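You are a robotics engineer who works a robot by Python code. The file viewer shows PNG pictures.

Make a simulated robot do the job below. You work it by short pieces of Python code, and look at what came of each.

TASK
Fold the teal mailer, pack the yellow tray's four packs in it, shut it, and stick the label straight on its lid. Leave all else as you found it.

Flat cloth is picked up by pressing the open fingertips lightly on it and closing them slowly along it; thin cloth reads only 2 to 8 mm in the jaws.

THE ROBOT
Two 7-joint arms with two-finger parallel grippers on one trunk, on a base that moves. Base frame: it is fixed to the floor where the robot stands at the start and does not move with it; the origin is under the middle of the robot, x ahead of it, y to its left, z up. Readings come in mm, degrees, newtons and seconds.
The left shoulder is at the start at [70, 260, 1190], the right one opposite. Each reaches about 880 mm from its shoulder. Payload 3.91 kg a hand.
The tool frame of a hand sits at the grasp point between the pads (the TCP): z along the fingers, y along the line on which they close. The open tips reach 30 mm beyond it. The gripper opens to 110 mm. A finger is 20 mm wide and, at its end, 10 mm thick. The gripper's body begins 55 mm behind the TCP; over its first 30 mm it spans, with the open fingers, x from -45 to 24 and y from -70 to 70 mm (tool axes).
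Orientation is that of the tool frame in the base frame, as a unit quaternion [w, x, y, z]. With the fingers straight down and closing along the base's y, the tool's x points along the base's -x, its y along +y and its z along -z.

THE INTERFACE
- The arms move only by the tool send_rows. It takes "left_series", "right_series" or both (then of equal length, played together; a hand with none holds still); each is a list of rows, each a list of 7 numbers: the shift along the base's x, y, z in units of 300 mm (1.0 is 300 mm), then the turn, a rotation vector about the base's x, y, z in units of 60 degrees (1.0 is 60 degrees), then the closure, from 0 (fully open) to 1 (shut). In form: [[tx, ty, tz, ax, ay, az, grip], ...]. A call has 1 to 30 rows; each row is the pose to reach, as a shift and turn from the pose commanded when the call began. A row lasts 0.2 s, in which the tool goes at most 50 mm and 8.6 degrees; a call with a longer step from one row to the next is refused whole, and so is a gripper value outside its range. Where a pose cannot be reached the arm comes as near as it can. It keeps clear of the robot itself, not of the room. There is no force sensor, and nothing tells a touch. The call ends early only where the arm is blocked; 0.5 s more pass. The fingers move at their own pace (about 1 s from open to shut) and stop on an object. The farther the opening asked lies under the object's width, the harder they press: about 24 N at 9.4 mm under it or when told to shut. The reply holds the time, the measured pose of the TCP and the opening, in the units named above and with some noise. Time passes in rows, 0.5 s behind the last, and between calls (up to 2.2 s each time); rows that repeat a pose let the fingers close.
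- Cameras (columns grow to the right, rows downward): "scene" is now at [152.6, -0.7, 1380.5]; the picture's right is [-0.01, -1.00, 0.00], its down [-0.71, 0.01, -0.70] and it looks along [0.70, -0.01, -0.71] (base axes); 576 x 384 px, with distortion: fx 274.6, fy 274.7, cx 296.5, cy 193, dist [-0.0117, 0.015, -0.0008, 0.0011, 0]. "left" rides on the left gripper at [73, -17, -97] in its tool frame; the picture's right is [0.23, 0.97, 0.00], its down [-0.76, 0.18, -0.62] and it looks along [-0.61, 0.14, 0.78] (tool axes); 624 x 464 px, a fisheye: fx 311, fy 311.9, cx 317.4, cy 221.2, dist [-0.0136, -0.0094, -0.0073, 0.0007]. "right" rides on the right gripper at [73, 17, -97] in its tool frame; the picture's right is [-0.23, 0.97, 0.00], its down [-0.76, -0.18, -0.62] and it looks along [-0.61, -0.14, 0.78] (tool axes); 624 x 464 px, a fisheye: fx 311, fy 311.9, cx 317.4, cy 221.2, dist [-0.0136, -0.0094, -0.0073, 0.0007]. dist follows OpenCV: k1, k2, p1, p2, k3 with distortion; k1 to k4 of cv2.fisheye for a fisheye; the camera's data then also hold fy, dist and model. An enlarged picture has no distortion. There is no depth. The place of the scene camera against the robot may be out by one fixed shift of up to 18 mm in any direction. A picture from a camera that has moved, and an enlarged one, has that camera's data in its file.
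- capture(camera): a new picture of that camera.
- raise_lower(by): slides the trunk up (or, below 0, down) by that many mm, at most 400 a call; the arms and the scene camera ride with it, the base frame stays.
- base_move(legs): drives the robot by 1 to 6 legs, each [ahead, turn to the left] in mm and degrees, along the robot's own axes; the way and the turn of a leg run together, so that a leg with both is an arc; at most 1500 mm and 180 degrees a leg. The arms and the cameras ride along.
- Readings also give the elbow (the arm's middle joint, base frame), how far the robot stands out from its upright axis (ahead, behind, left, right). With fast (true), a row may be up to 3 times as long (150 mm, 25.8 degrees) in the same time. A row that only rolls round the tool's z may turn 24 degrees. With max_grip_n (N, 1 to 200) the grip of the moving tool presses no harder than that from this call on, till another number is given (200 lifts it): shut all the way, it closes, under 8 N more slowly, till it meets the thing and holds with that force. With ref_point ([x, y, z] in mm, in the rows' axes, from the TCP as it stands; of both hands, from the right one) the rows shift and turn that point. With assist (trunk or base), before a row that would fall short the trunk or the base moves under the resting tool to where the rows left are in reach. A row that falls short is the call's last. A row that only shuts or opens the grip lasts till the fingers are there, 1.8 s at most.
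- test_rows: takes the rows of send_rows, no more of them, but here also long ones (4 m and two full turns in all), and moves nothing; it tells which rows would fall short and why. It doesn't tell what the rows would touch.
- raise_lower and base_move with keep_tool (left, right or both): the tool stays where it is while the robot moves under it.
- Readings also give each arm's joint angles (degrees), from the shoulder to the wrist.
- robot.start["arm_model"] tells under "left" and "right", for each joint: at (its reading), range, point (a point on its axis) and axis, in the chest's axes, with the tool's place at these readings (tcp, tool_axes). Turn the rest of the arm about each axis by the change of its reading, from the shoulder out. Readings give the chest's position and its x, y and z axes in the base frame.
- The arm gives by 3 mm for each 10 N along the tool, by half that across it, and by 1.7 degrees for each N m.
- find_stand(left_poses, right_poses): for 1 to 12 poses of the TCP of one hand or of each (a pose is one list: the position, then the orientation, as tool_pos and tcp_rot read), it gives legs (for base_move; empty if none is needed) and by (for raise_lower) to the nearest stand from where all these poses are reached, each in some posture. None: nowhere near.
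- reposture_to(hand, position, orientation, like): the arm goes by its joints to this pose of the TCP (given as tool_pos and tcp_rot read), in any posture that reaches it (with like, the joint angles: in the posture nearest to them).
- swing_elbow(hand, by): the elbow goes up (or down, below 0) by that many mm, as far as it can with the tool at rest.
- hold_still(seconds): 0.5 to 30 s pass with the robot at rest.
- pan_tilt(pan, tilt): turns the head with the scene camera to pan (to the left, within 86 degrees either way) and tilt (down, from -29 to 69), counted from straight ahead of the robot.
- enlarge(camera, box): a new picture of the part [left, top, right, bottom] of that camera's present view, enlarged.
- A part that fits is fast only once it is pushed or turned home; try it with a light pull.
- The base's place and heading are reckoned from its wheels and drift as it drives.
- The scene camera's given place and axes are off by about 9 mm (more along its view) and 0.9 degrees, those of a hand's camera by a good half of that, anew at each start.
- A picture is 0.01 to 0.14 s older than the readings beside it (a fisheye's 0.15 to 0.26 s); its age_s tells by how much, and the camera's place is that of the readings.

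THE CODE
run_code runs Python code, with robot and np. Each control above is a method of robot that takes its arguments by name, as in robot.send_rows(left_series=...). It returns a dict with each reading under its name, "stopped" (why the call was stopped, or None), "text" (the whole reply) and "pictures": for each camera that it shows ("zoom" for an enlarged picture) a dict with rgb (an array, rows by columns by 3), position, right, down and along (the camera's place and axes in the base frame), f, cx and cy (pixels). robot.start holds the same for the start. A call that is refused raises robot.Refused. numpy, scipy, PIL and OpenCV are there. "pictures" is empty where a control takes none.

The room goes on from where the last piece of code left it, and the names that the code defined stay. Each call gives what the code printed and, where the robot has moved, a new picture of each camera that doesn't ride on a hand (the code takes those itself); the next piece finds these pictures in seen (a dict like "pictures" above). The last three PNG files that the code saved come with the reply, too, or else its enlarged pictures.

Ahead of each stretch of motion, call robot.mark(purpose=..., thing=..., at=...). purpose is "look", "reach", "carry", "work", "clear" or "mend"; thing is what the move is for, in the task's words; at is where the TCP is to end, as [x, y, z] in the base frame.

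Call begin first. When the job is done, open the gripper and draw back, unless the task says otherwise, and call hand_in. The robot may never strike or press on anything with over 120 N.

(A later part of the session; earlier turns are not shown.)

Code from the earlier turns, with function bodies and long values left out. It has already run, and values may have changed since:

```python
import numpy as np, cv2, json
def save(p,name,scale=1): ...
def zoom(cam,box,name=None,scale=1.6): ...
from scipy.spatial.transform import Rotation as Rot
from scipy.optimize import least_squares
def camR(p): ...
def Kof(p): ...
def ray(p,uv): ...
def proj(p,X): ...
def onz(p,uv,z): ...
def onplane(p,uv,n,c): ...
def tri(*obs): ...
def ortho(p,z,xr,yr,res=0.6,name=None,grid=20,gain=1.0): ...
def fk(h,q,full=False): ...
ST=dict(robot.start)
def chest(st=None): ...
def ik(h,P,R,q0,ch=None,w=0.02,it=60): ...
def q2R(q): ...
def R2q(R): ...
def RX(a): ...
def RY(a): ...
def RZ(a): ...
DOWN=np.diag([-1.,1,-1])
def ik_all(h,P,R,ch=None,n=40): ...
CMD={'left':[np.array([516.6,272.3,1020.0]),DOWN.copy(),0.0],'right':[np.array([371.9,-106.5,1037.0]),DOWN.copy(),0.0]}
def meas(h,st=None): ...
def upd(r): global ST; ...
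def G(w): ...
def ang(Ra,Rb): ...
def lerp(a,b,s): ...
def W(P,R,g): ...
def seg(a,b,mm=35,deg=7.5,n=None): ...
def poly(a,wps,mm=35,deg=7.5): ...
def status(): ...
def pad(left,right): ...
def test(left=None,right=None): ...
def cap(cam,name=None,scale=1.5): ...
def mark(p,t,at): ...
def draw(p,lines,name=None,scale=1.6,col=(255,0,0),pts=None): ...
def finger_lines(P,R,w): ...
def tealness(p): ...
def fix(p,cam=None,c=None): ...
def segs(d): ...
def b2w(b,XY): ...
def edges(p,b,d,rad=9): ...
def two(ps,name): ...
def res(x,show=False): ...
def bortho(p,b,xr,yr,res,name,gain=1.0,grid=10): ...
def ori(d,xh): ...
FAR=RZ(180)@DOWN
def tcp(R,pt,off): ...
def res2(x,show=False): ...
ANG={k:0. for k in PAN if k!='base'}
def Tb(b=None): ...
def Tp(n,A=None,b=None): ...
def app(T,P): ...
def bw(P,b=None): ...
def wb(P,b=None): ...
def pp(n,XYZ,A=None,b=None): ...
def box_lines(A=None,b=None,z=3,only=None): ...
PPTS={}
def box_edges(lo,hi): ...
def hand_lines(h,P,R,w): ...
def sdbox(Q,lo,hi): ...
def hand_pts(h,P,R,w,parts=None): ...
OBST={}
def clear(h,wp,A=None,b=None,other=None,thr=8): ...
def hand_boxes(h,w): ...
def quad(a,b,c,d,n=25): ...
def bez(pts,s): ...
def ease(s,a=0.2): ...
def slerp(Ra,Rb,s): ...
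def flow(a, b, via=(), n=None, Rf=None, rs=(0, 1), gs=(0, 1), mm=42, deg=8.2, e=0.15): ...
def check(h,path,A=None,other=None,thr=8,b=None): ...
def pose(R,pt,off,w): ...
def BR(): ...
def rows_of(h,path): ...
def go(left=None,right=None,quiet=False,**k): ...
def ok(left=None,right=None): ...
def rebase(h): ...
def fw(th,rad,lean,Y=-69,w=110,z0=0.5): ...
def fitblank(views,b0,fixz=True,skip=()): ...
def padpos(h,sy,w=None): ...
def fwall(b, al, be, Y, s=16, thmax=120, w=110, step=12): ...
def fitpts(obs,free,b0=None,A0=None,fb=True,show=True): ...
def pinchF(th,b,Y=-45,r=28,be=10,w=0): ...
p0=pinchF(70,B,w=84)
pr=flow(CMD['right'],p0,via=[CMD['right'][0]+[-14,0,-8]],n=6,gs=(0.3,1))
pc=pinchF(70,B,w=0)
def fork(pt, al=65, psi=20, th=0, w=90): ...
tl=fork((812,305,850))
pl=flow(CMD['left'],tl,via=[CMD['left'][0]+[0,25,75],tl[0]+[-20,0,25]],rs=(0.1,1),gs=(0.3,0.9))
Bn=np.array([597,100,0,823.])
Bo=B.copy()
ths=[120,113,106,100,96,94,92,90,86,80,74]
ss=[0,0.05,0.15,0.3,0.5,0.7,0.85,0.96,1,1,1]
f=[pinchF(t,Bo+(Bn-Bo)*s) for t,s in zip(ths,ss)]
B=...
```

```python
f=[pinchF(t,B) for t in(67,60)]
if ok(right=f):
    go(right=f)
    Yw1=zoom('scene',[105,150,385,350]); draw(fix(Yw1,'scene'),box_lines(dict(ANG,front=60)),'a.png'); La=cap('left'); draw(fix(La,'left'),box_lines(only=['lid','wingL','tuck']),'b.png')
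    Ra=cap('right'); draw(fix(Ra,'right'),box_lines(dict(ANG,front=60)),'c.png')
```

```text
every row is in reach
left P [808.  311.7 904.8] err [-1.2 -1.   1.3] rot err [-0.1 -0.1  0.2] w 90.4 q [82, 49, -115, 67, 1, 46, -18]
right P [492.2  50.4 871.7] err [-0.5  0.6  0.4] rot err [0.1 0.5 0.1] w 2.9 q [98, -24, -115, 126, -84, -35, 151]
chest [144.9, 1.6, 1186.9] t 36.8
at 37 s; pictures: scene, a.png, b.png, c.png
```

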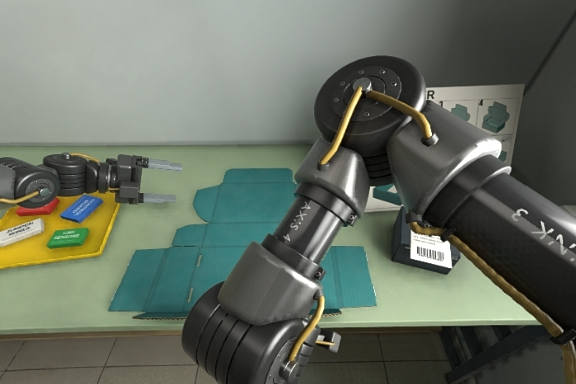

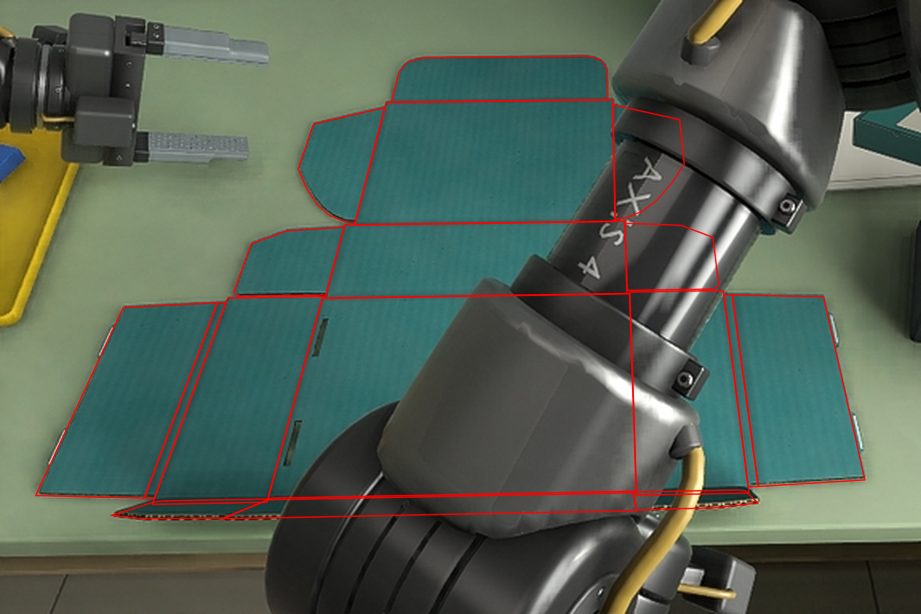

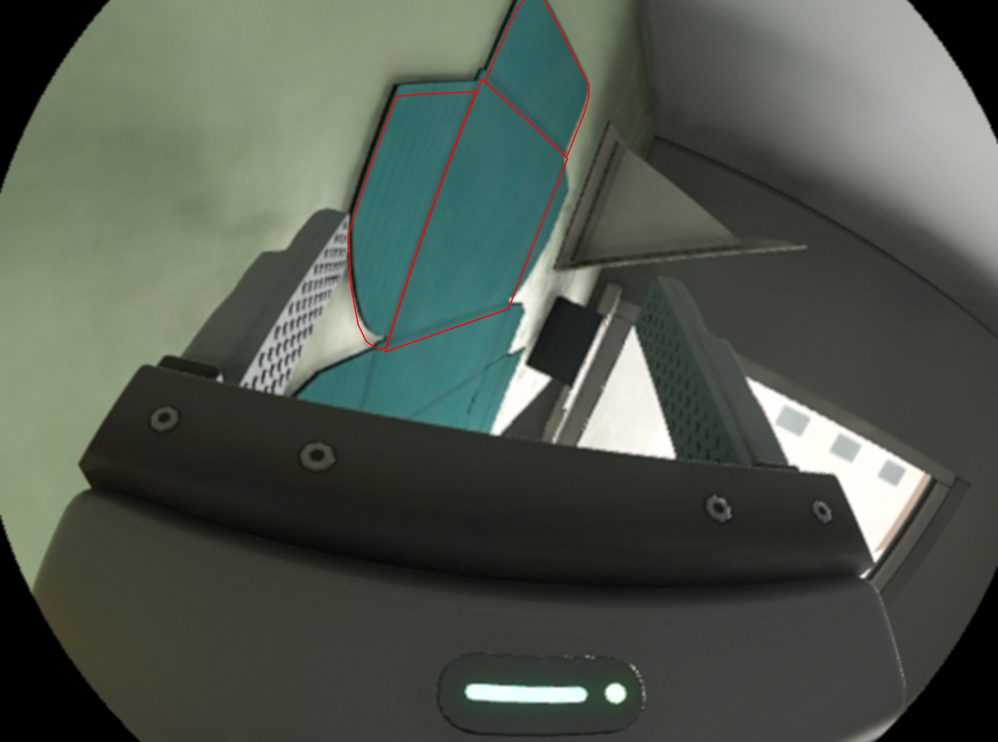

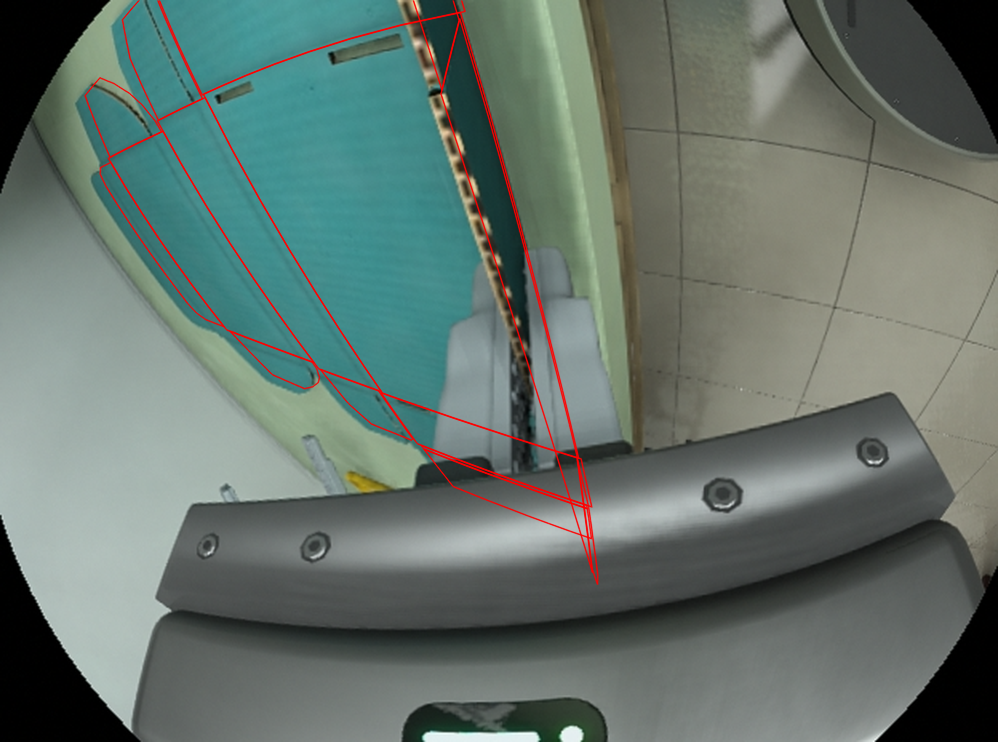

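```python
f=[pinchF(66,B,w=28),pinchF(73,B,w=55),pinchF(78,B,w=80)]
mark('look','teal mailer: resting angle of the front wall',f[-1][0])
go(right=f)
Yw1=zoom('scene',[105,240,255,340]); draw(fix(Yw1,'scene'),box_lines(dict(ANG,front=70)),'a.png')
Ra=cap('right'); draw(fix(Ra,'right'),box_lines(dict(ANG,front=70),only=['front','feR','base']),'c.png');
```

```text
left P [808.  312.3 904.8] err [-1.2 -0.4  1.3] rot err [-0.1 -0.1  0.2] w 90.4 q [82, 49, -115, 67, 1, 46, -18]
right P [509.9  50.5 878.2] err [0.4 0.7 0.4] rot err [0.1 0.9 0.2] w 79.7 q [96, -8, -108, 119, -68, -18, 124]
chest [144.8, 2.1, 1187.4] t 38.4
at 38 s; pictures: scene, a.png, c.png
```

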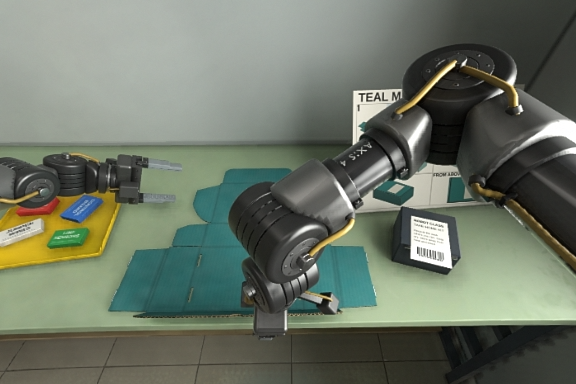

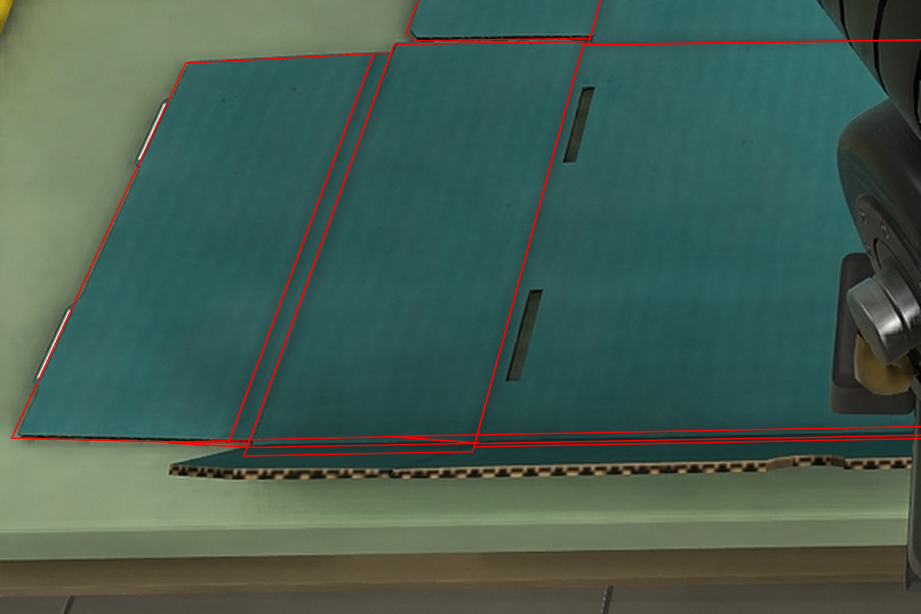

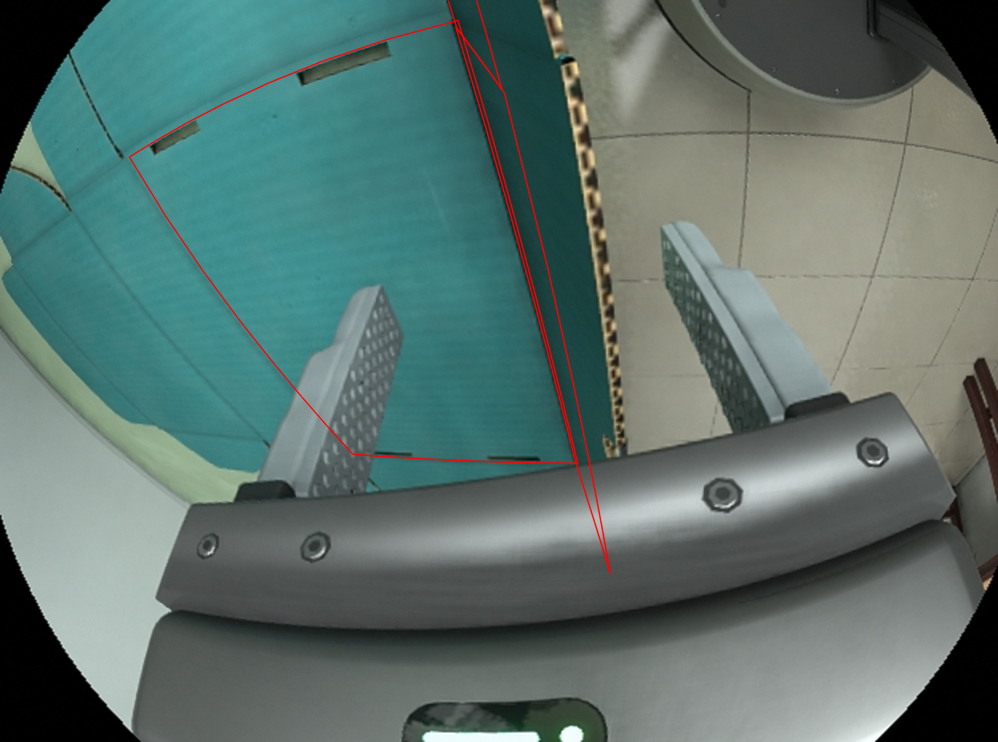

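```python
Ya=zoom('scene',[105,215,255,365]); Y4=zoom('scene',[180,150,310,250]); Yb=zoom('scene',[300,215,390,330])
B=fitblank([('scene',Ya),('scene',Y4),('scene',Yb)],B,skip=(0,1,2,11,12,13))
ra=fix(Ra,'right'); y1=fix(Yw1,'scene')
fitpts([(ra,'front',(-146.3,-115,1.5),np.array((568,62))/1.6)],['front'],fb=False); fitpts([(y1,'front',(-146.3,115,1.5),np.array((393,473))/1.6)],['front'],fb=False)
z1=zoom('right',[290,0,400,110]); t0=ST['clock']
r=robot.hold_still(seconds=3); upd(r); print(t0,ST['clock'])
z2=zoom('right',[290,0,400,110]); two([(z1,1),(z2,1)],'a.png')
```

```text
fit [598.3  99.    0.2] n 93 med 0.14
b [598.3  99.    0.2 823. ] {'front': 61.5} res [0.5]
b [598.3  99.    0.2 823. ] {'front': 62.7} res [0.9]
38.4 41.4
at 41 s; pictures: scene, a.png
```

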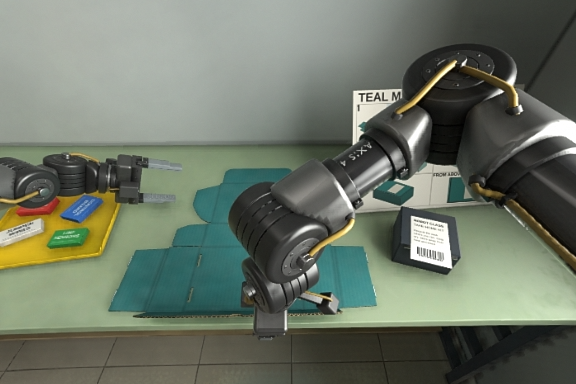

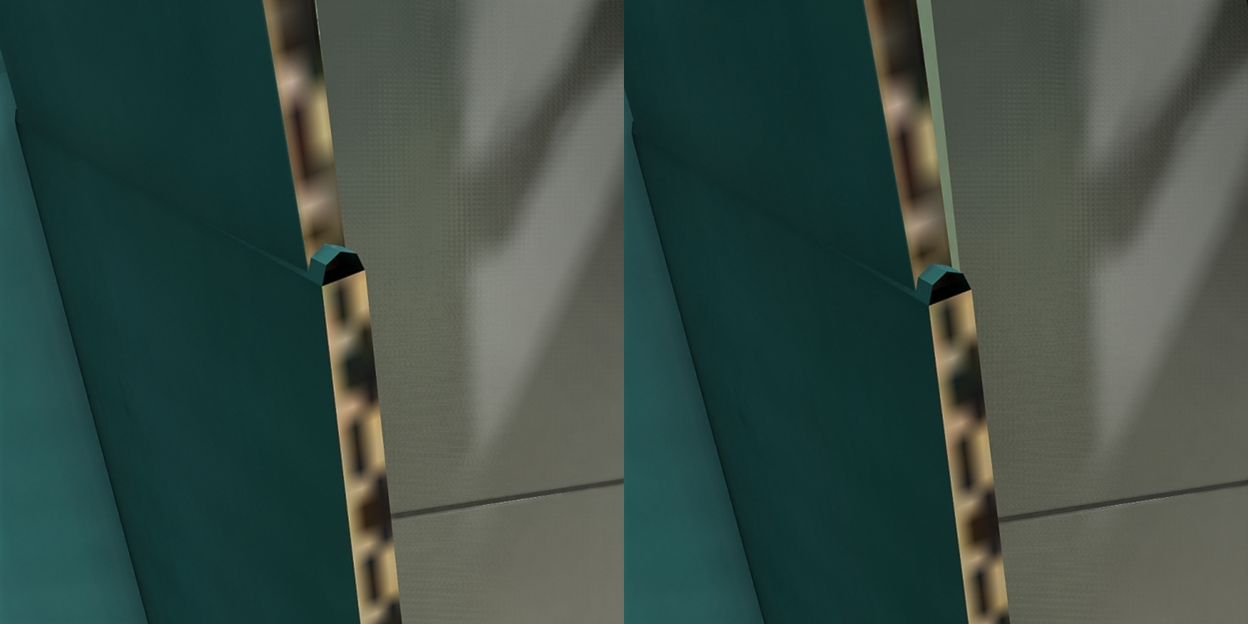

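```python
ANG['front']=62; rebase('right')
for Y,be,r_ in[(-45,10,46),(-75,0,46),(-75,10,46),(-90,10,46),(-90,20,48)]:
    ths=[70,90,110,125,135,140,144,148]
    f=[pinchF(t,B,Y=Y,r=r_,be=be) for t in ths]; print(Y,be,end=' '); test(right=f)
    check('right',f[-1:],A=dict(ANG,front=148),thr=12)
```

```text
-45 10 every row is in reach
right near: {'tip+/front': (-1.5, 0), 'tip-/front': (-1.5, 0), 'fin+/front': (1.6, 0), 'fin-/front': (1.6, 0), 'body/base': (6.5, 0), 'body/back': (8.5, 0), 'body/table': (8.7, 0)}
-75 0 right hand would fall short: row 7, 8 (row 7: joint 3 at its end (1 is at the shoulder); short by 4.0 mm and 3.0 degrees; the last pose is in reach with the trunk moved by -100.0 mm; with assist the robot looks for a place from which the rows are in reach)
right near: {'tip+/front': (-1.5, 0), 'tip-/front': (-1.5, 0), 'fin+/front': (3.7, 0), 'fin-/front': (3.7, 0), 'body/base': (8.6, 0), 'body/back': (8.9, 0), 'body/table': (11.6, 0)}
-75 10 every row is in reach
right near: {'tip+/front': (-1.5, 0), 'tip-/front': (-1.5, 0), 'fin+/front': (1.7, 0), 'fin-/front': (1.7, 0), 'body/base': (6.5, 0), 'body/outR': (6.5, 0), 'body/back': (8.5, 0), 'body/table': (8.7, 0), 'body/beR': (10.1, 0)}
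-90 10 every row is in reach
right near: {'tip+/front': (-1.5, 0), 'tip-/front': (-1.5, 0), 'fin+/front': (1.7, 0), 'fin-/front': (1.7, 0), 'body/outR': (6.0, 0), 'body/base': (6.7, 0), 'body/back': (8.5, 0), 'body/table': (8.7, 0), 'tip+/feR': (9.2, 0), 'tip-/feR': (9.2, 0), 'fin+/feR': (9.6, 0), 'fin-/feR': (9.6, 0), 'body/beR': (10.1, 0)}
-90 20 every row is in reach
right near: {'tip+/front': (-1.5, 0), 'tip-/front': (-1.5, 0), 'fin+/front': (0.6, 0), 'fin-/front': (0.6, 0), 'wrist/card': (0.6, 0), 'body/outR': (2.8, 0), 'tip+/feR': (4.9, 0), 'tip-/feR': (4.9, 0), 'fin+/feR': (5.2, 0), 'fin-/feR': (5.2, 0), 'body/table': (5.5, 0), 'body/base': (7.2, 0), 'body/back': (8.6, 0), 'body/beR': (10.1, 0)}
at 41 s; pictures: scene
```

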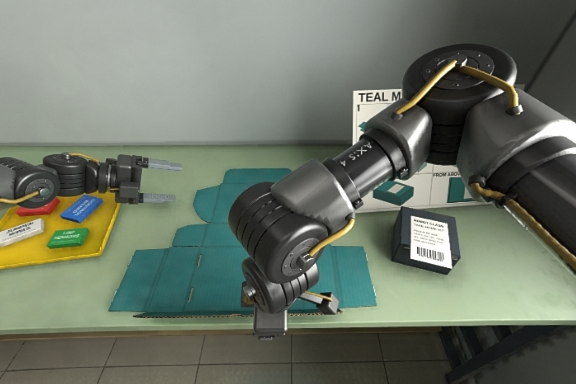

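```python
p1=pinchF(64,B,r=46,w=40)
pr=seg(CMD['right'],p1,n=2)+[pinchF(64,B,r=46,w=0)]
ths=[72,80,88,96,104,112,120,128,135,141,146,148,148]; f=[pinchF(t,B,r=46) for t in ths]
back=[pinchF(t,B,r=46) for t in(142,134,126,118,110,102,94,87)]
def lifted(h,th): 
    w=pinchF(th,B,r=46); w[0]=w[0]+[0,0,h]; return w
up=[lifted(10,80),lifted(35,74),lifted(65,69),lifted(88,66)]
test(right=[pr[-1]]+f[::3]+back[::3]+up)
if ok(right=pr+f):
    mark('work','teal mailer: crease the front wall further',f[-1][0])
    go(right=pr+f); Yw1=zoom('scene',[105,215,305,350]); draw(fix(Yw1,'scene'),box_lines(dict(ANG,front=148)),'a.png')
```

```text
every row is in reach
every row is in reach
left P [806.  312.3 905.3] err [-3.2 -0.4  1.8] rot err [-0.1 -0.2  0.1] w 90.4 q [82, 49, -115, 67, 1, 46, -18]
right P [588.1  49.3 866.3] err [1.1 0.5 4.8] rot err [ 0.  -0.5 -0.1] w 4.5 q [88, -20, -143, 44, -51, 91, 79]
chest [142.8, 2.4, 1188.0] t 45.5
at 46 s; pictures: scene, a.png
```

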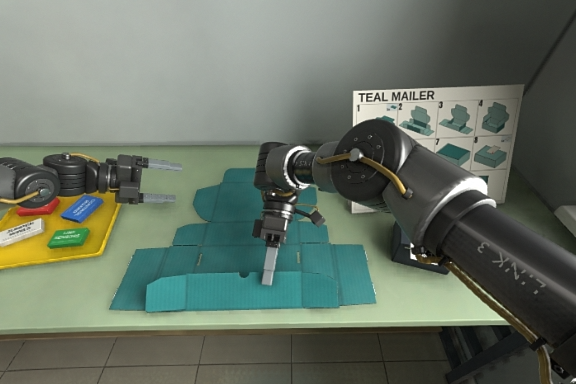

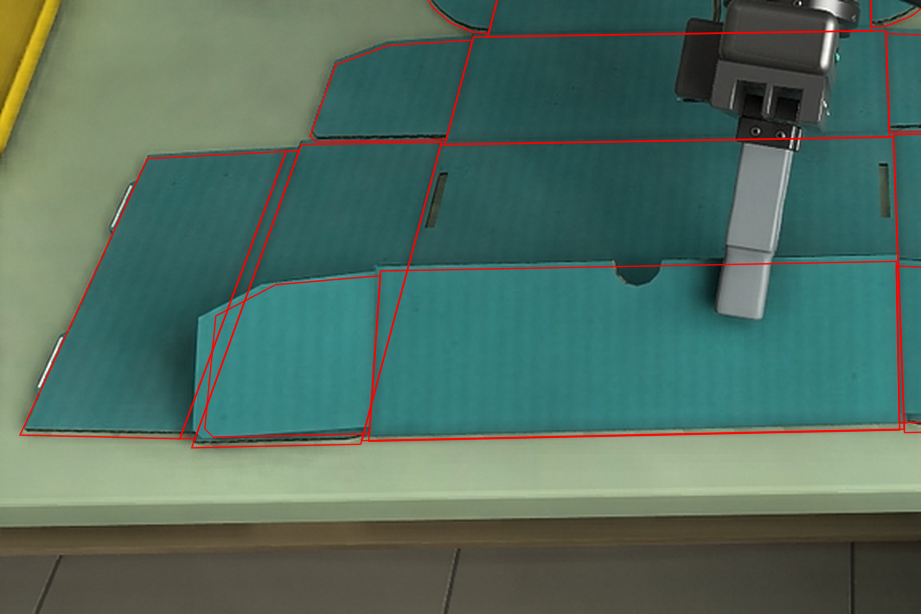

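```python
y1=fix(Yw1,'scene'); k=1.6
fitpts([(y1,'feL',(-128.5,186,0),np.array((199,317))/k),(y1,'feL',(-141.3,161,0),np.array((263,284))/k),(y1,'front',(-146.3,115,0),np.array((377,266))/k),(y1,'inL',(70,265,3),np.array((147,156))/k),(y1,'inL',(-70,265,3),np.array((25,429))/k),(y1,'base',(56,-113.5,3),np.array((887,163))/k)],['front'],A0=dict(ANG,front=140))
Rq=cap('right','b.png')
mark('carry','teal mailer: lift its front so the lid wing leaves the table',up[-1][0])
go(right=back+up)
Yw1=zoom('scene',[105,150,385,350]); draw(fix(Yw1,'scene'),box_lines(dict(ANG,front=66)),'a.png'); La=cap('left'); draw(fix(La,'left'),box_lines(only=['lid','wingL','tuck']),'c.png');
```

```text
b [601.4  98.6   0.5 823. ] {'front': 139.1} res [2.3 0.3 2.9 0.6 0.9 0.4]
left P [807.4 312.1 904.9] err [-1.8 -0.6  1.4] rot err [-0.1 -0.1  0.2] w 90.4 q [82, 49, -115, 67, 1, 46, -18]
right P [491.3  49.1 977.5] err [-0.9  0.6 -1. ] rot err [-0.2  0.1 -0.3] w 2.4 q [118, -17, -104, 132, -70, -15, 146]
chest [145.6, 1.1, 1190.3] t 50.9
at 51 s; pictures: scene, b.png, a.png, c.png
```

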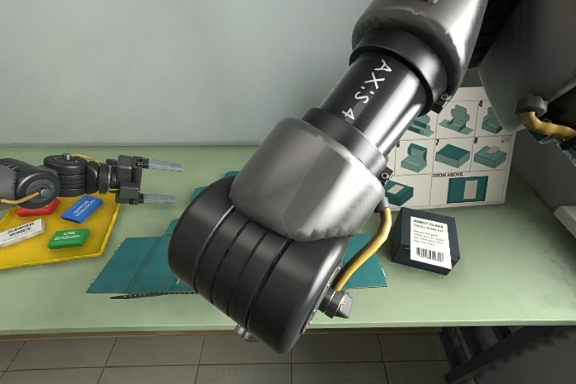

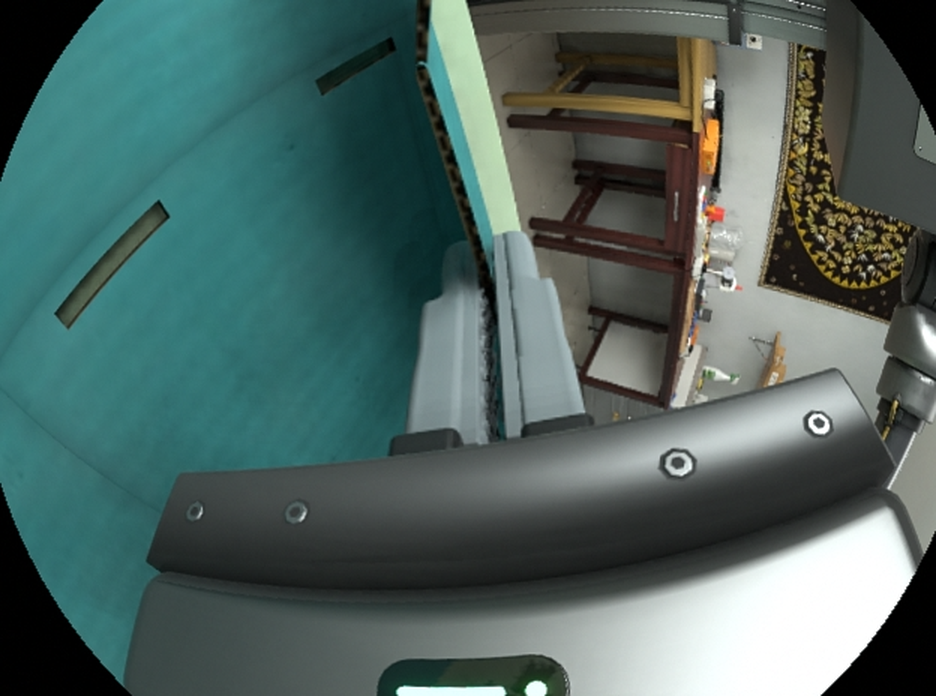

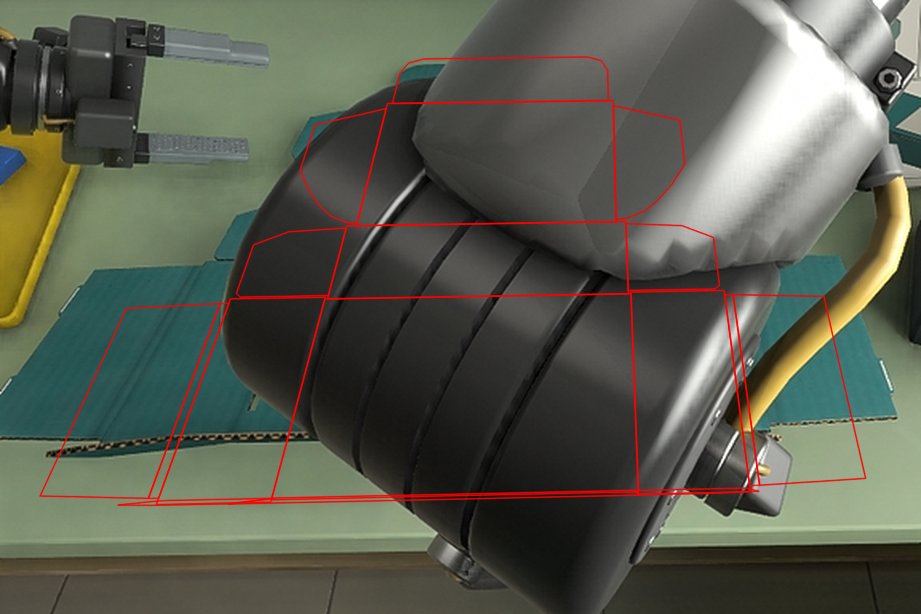

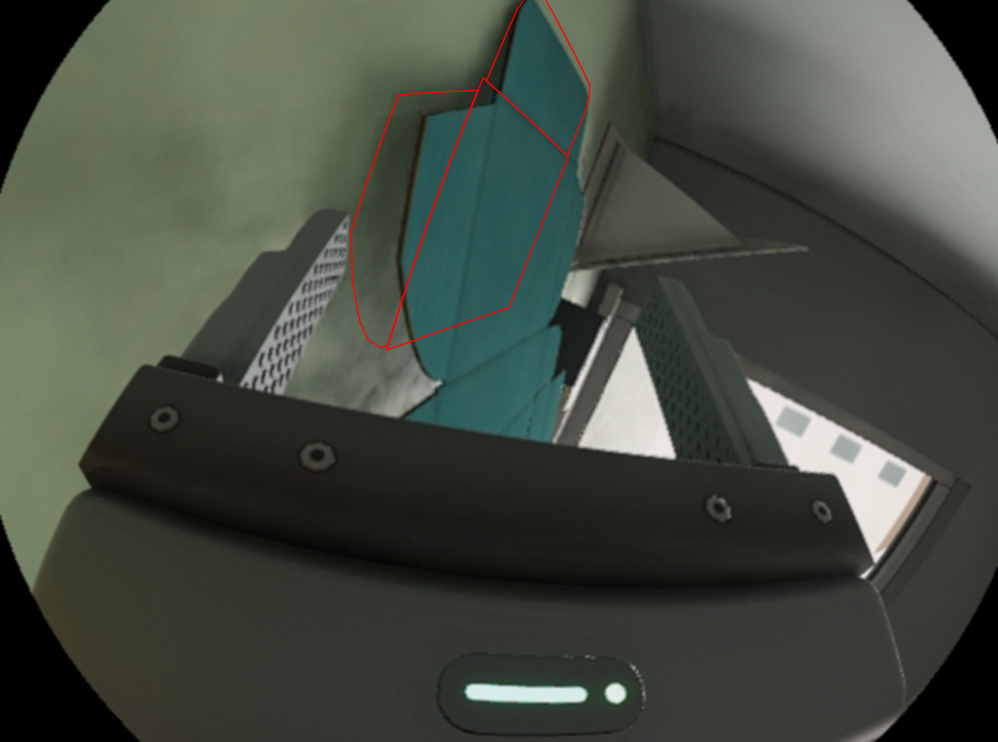

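```python
y1=fix(Yw1,'scene'); la=fix(La,'left'); k=1.6
for a,c in [((401,260),(292,154)),((425,116),(308,117))]: print(tri((la,np.array(a)/k),(y1,np.array(c)/k)))
Lz=zoom('left',[215,0,400,280]); Ra=cap('right','b.png',1.6); save(Lz,'a.png',1.6)
def Tfree(v):
    T=np.eye(4); T[:3,:3]=Rot.from_rotvec(np.radians(v[3:6])).as_matrix(); T[:3,3]=v[:3]; return T
def ppf(n,X,A,v): return app(Tfree(v)@np.linalg.inv(Tb())@Tp(n,A),X)
obs=[(y1,'inL',(70,265,3),(93,270)),(y1,'outL',(77,189,3),(204,263)),(y1,'beL',(128.5,186,3),(238,215)),(y1,'wingL',(210,168.7,3),(292,154)),(y1,'wingL',(266,168.7,3),(308,117)),(y1,'inR',(70,-265,3),(838,257)),(y1,'inR',(-70,-265,3),(898,419)),(y1,'feL',(-128.5,186,1.5),(47,455)),
(la,'wingL',(210,168.7,3),(401,260)),(la,'wingL',(266,168.7,3),(425,116)),(la,'lid',(148,107,3),(441,383)),(la,'lid',(294,107,3),(494,98))]
Pm,Rm=meas('right')
def f(v):
    A=dict(ANG,front=v[6],back=v[7],lid=v[8],inL=0,inR=0,outL=-2,outR=-2)
    o=[np.cross(ppf(n,X,A,v)-p['position'],ray(p,np.array(uv)/k)[0]) for p,n,X,uv in obs]
    o.append((ppf('front',(-75.5-46,-45,1.5),A,v)-(Pm+Rm@[0,0,30]))*0.5)
    return np.concatenate(o)
s=least_squares(f,[600,99,890,0,10,0,60,0,0],loss='soft_l1'); print(s.x,np.linalg.norm(s.fun.reshape(-1,3),axis=1))
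vL=s.x; AL=dict(ANG,front=vL[6],back=vL[7],lid=vL[8])
for X in[(187,156),(210,168.7),(266,168.7),(210,100)]: print(X,ppf('lid',(*X,0),AL,vL))
```

```text
(array([804.3, 266.8, 847.1]), [0.9, 0.9])
(array([858.1, 268.9, 838.1]), [0.1, 0.1])
[597.8  97.9 891.2  -0.1  11.9   0.2  45.9  -4.    5.7] [1.8 3.  1.  0.7 1.4 0.2 1.4 0.9 2.8 0.9 0.5 2.  2.5]
(187, 156) [779.3 254.6 848.8]
(210, 168.7) [801.8 267.3 844.7]
(266, 168.7) [857.  267.5 834.8]
(210, 100) [802.1 198.6 844.8]
at 51 s; pictures: b.png, a.png
```

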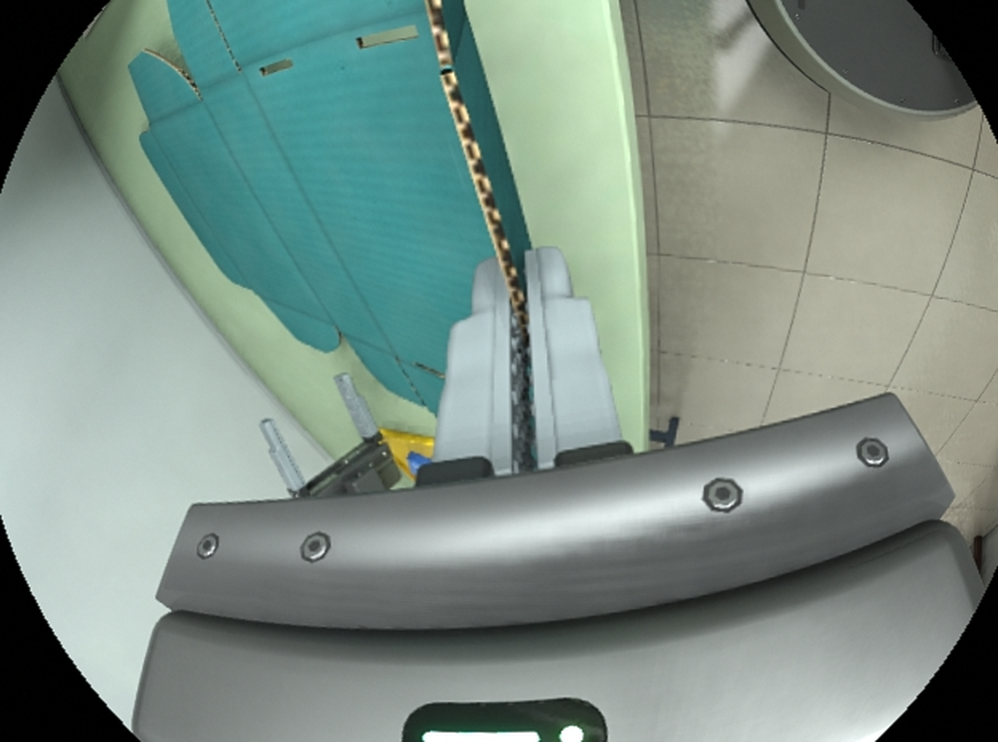

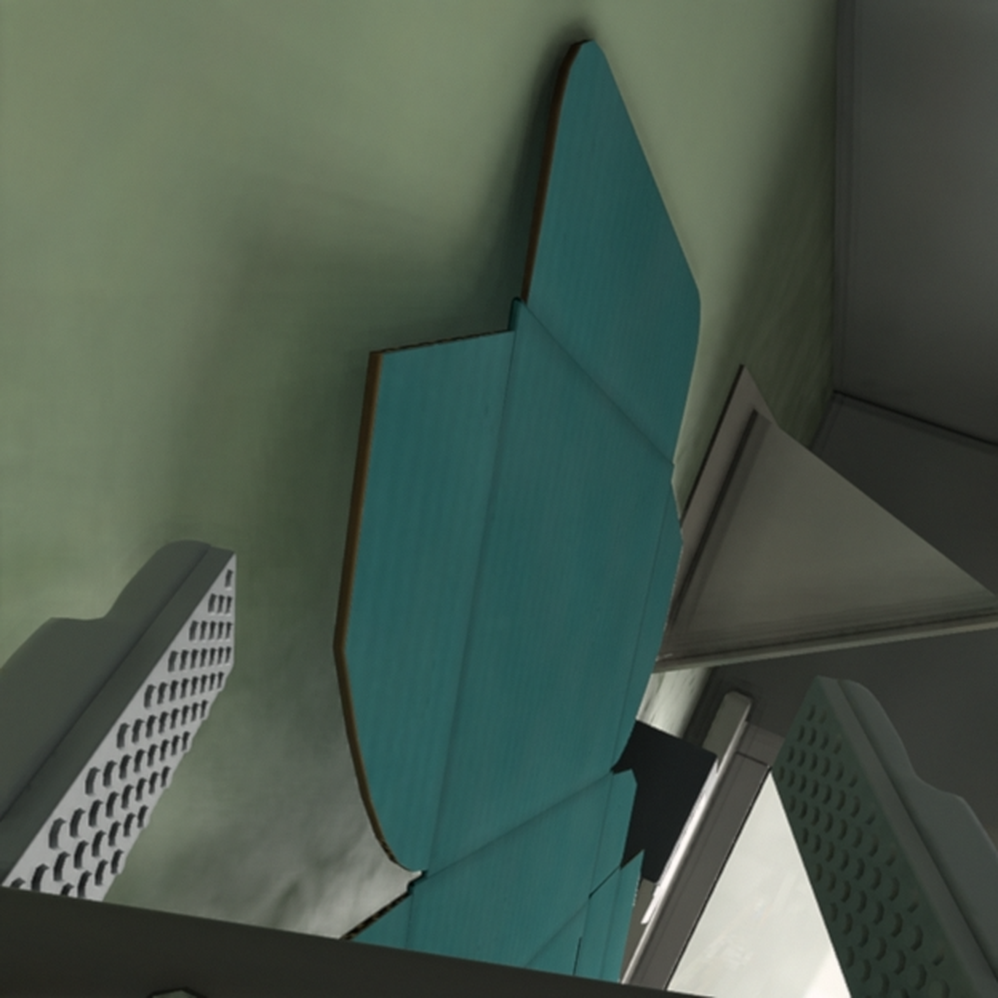

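```python
rebase('left')
t1=fork((798,272,831.5),al=72); t2=fork((812,229,831.5),al=72)
pl=flow(CMD['left'],t2,via=[fork((796,295,829),al=72)[0],t1[0]],n=6,rs=(0,0.5))
OBST['hang']=np.concatenate([ppf(n,PPTS[n],AL,vL) for n in('wingL','lid','beL','inL')])
OBST['tray']=quad((625,440,836),(850,470,836),(860,750,836),(620,720,836),20)
Bsave=B.copy(); B[0]=3000; check('left',pl,thr=10); B=Bsave; del OBST['hang']
if ok(left=pl):
    mark('reach','teal mailer: finger under the lid wing',t2[0])
    go(left=pl); La=cap('left','a.png')
```

```text
left near: {'fin-/hang': (1.4, 5), 'tip-/table': (1.9, 4), 'tip-/hang': (4.6, 5), 'fin-/table': (7.4, 4)}
every row is in reach
left P [808.  243.9 882. ] err [ 1.   1.2 -1.6] rot err [0.2 0.1 0. ] w 90.3 q [74, 44, -108, 68, 7, 41, -17]
right P [491.3  48.9 977.4] err [-0.9  0.4 -1.1] rot err [-0.2  0.1 -0.2] w 2.4 q [118, -17, -104, 132, -70, -15, 146]
chest [145.7, 0.8, 1190.3] t 52.5
at 53 s; pictures: scene, a.png
```

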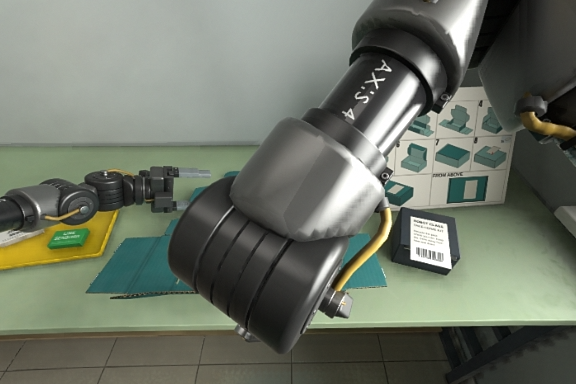

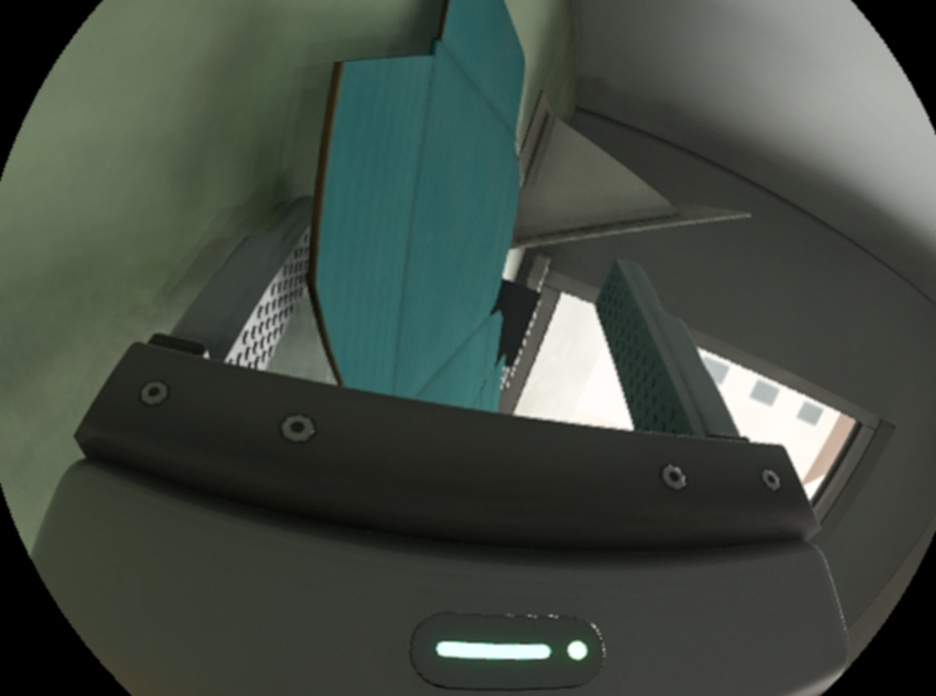

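```python
Pm,Rm=meas('right'); ra=fix(Ra,'right')
for uv in [(447,72),(480,190),(505,270)]:
    X=onplane(ra,np.array(uv)/1.6,Rm[:,1],Rm[:,1]@Pm)[0]; print((X-Pm)@Rm)
print('expected',(pp('front',(-146.3,-115,1.5),dict(ANG,front=80))-pinchF(80,B,r=46)[0])@pinchF(80,B,r=46)[1])
down=[lifted(70,72),lifted(42,79),lifted(16,86),lifted(3,93)]+[pinchF(t,B,r=46) for t in(100,108,116,124,131,136,136,131,123,115,107,100)]
rel=[pinchF(96,B,r=46,w=20),pinchF(92,B,r=46,w=45),pinchF(88,B,r=46,w=70)]
check('right',down[4:],A=dict(ANG,front=120,back=8),other=CMD['left'],thr=0)
if ok(right=down+rel):
    mark('work','teal mailer: set it down and crease the front wall',rel[-1][0])
    go(right=down+rel)
    Yw1=zoom('scene',[105,240,255,340]); draw(fix(Yw1,'scene'),box_lines(dict(ANG,front=80)),'a.png')
    Ra=cap('right'); draw(fix(Ra,'right'),box_lines(dict(ANG,front=80),only=['front','feR','base']),'b.png'); La=cap('left','c.png')
```

```text
[ 64.8  -0.  -17.9]
[ 44.6   0.  -19.2]
[ 27.4  -0.  -16.3]
expected [64.6  0.  -6.6]
right near: {'tip-/front': (-6.5, 9), 'tip+/front': (-6.4, 3)}
every row is in reach
left P [807.6 244.  881.9] err [ 0.6  1.3 -1.7] rot err [-0.2  0.2  0.1] w 90.3 q [73, 44, -108, 68, 7, 41, -17]
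right P [518.4  48.3 897.5] err [-1.9 -0.3  0.5] rot err [-0.2  0.1 -0.2] w 69.2 q [100, -4, -108, 114, -61, -5, 116]
chest [144.1, 1.6, 1191.4] t 56.7
at 57 s; pictures: scene, a.png, b.png, c.png
```

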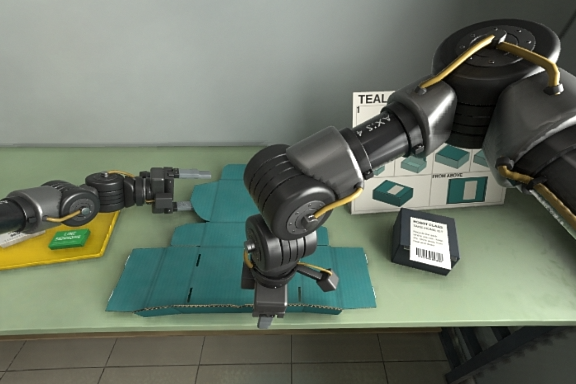

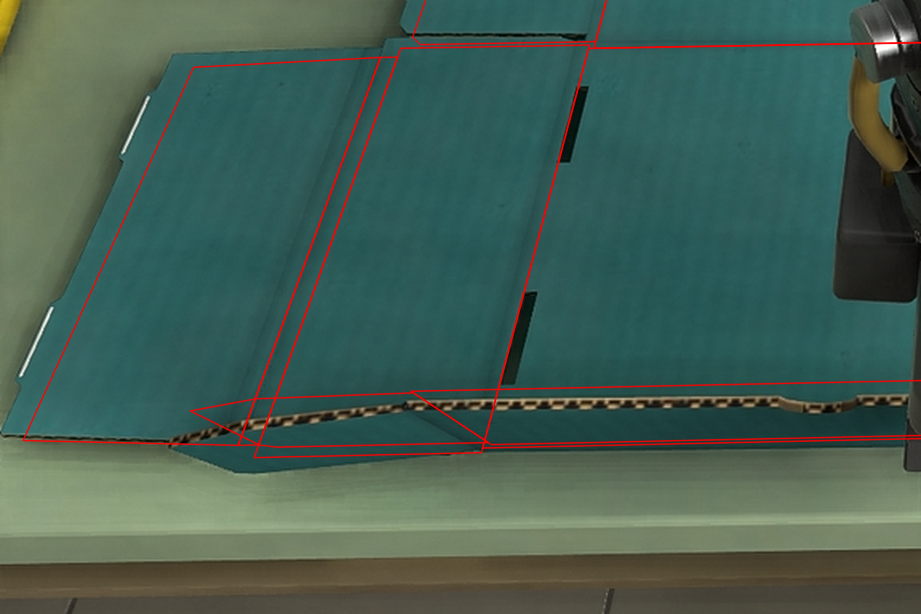

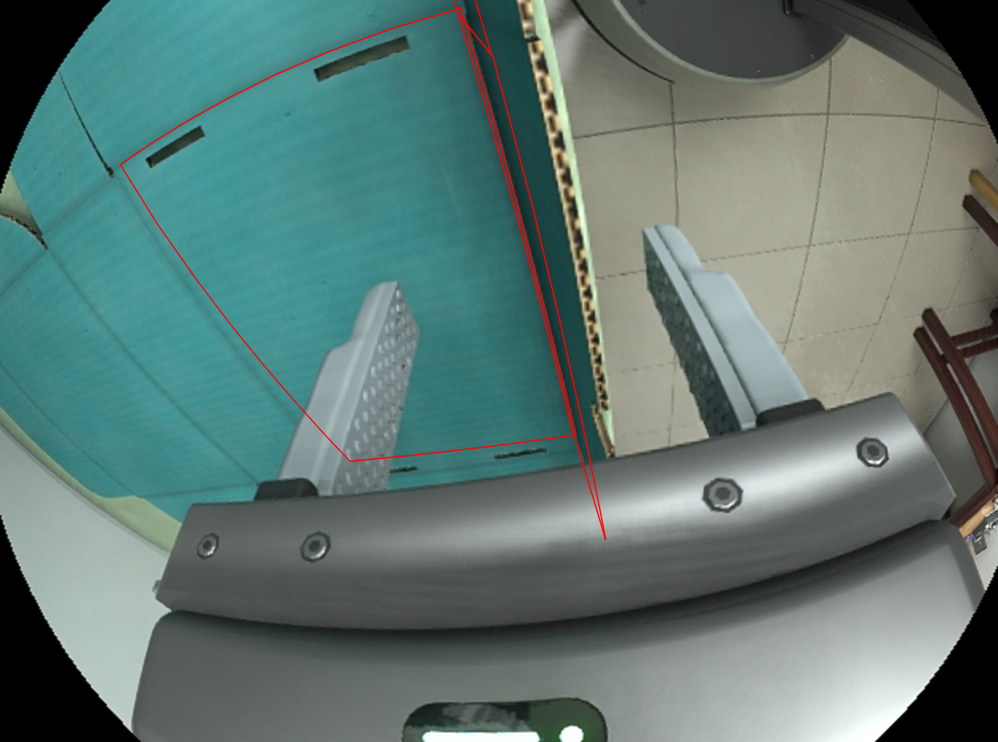

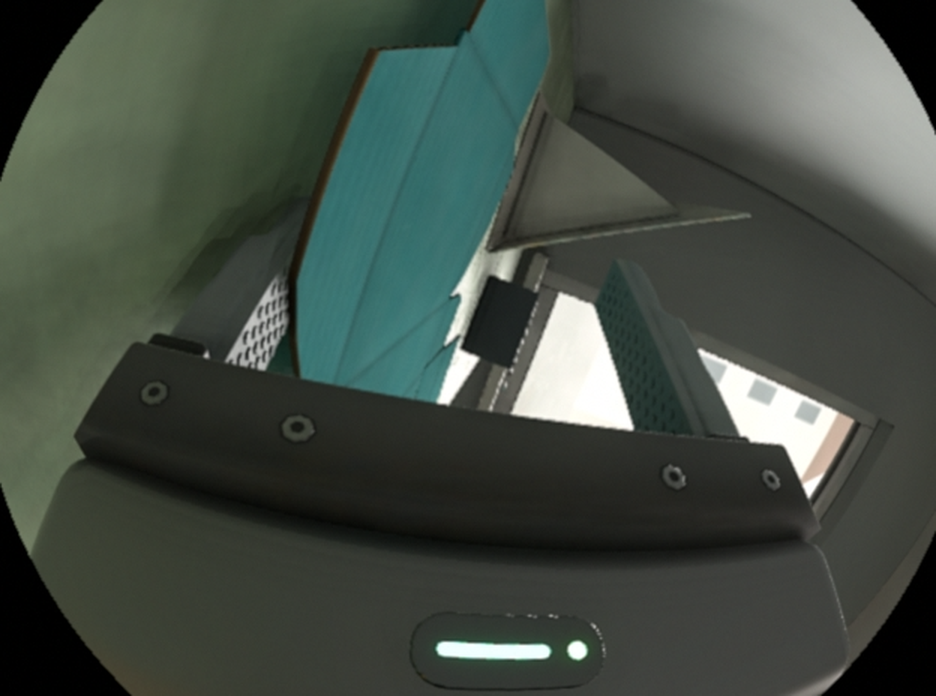

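```python
Ye=zoom('scene',[115,280,205,335],'a.png'); Yf=zoom('scene',[300,275,385,330],'b.png'); Rz=zoom('right',[200,0,400,120],'c.png')
```

```text
at 57 s; pictures: a.png, b.png, c.png
```

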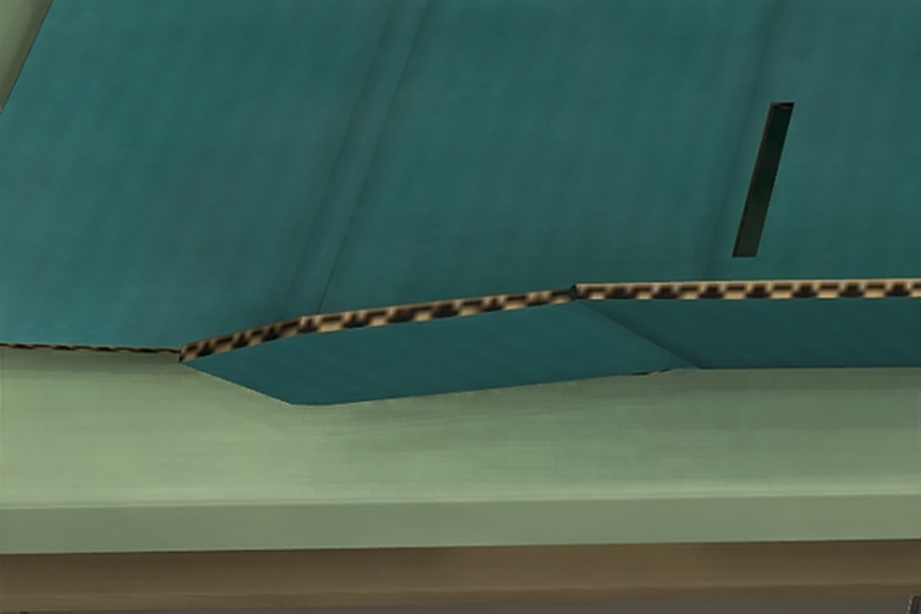

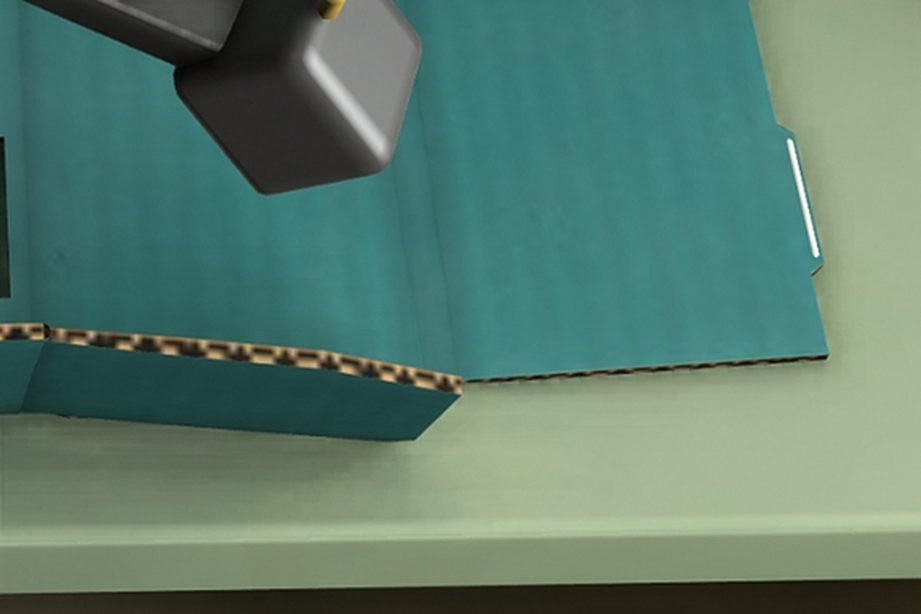

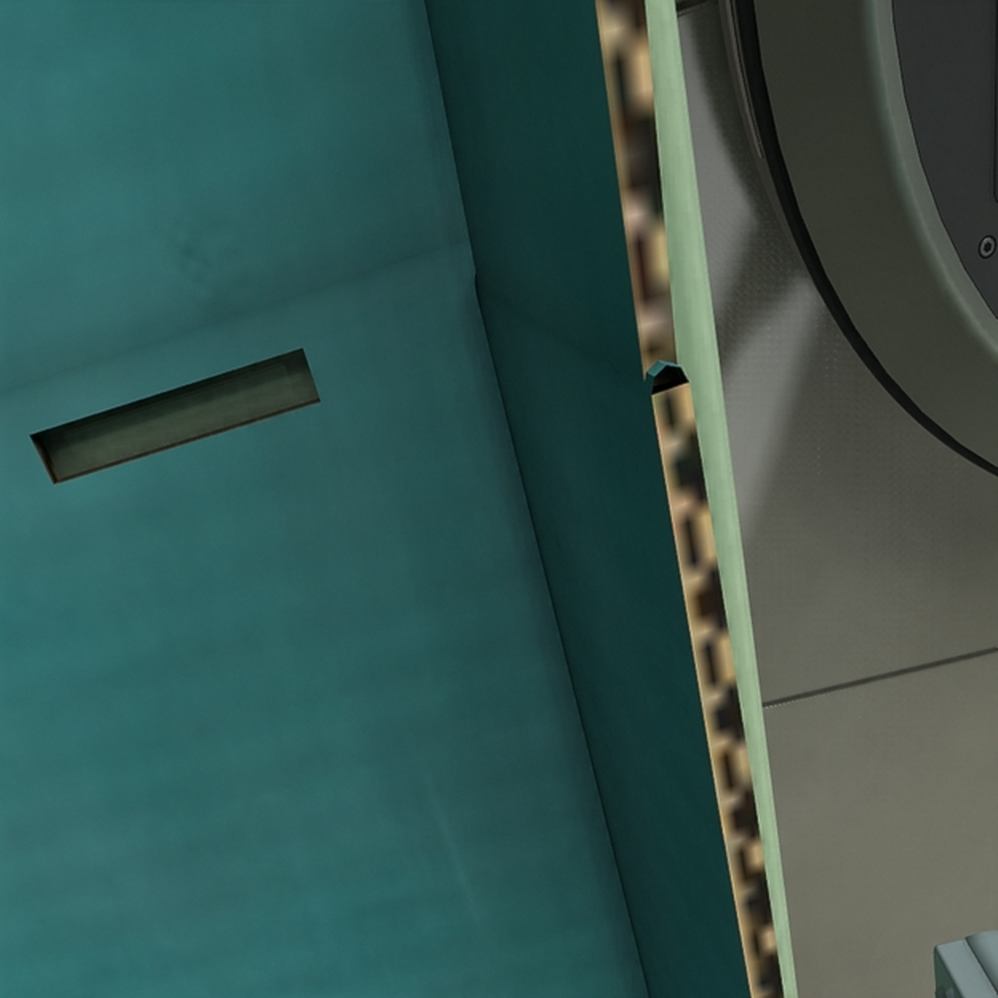

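```python
rebase('right')
def holdR(b,X=-23,Y=-40,dz=-6,lean=4,be=8,w=110):
    return pose(RZ(b[2])@RY(-lean)@RX(be)@RZ(90)@DOWN,bw((X,Y,3+dz),b),(10,-w/2-2,30),w)
h=holdR(B); a=CMD['right']
pr=[lerp(a,holdR(B,dz=10),0.4),lerp(a,holdR(B,dz=10),0.8),holdR(B,dz=2),h,h]
ANG.update(front=76,feL=-8,feR=-8,back=8)
check('right',pr)
if ok(right=pr):
    mark('reach','teal mailer: hold its base',h[0])
    go(right=pr)
    Ya=zoom('scene',[100,215,255,350]); Yb=zoom('scene',[300,215,390,330])
    B=fitblank([('scene',Ya),('scene',Yb)],B,skip=(0,1,2,3,7,8,9,10,11,12,13,14,18,19,20,21))
    ya=fix(Ya,'scene'); draw(ya,box_lines(),'a.png'); La=cap('left'); draw(fix(La,'left'),box_lines(only=['lid','wingL','tuck','back']),'b.png')
```

```text
right near: {'tip-/base': (-4.7, 3), 'tip-/table': (-3.1, 3), 'body/front': (2.9, 3)}
every row is in reach
left P [807.2 242.2 881.3] err [ 0.2 -0.5 -2.3] rot err [-0.2  0.1 -0. ] w 90.1 q [73, 44, -108, 68, 7, 41, -17]
right P [517.1  64.9 848.1] err [0.7 0.4 4.1] rot err [ 0.2 -1.3  0.4] w 110.0 q [95, -10, -113, 109, -60, -12, 116]
chest [144.5, 1.1, 1191.7] t 58.0
fit [596.8  99.    0.2] n 41 med 0.3
at 58 s; pictures: scene, a.png, b.png
```

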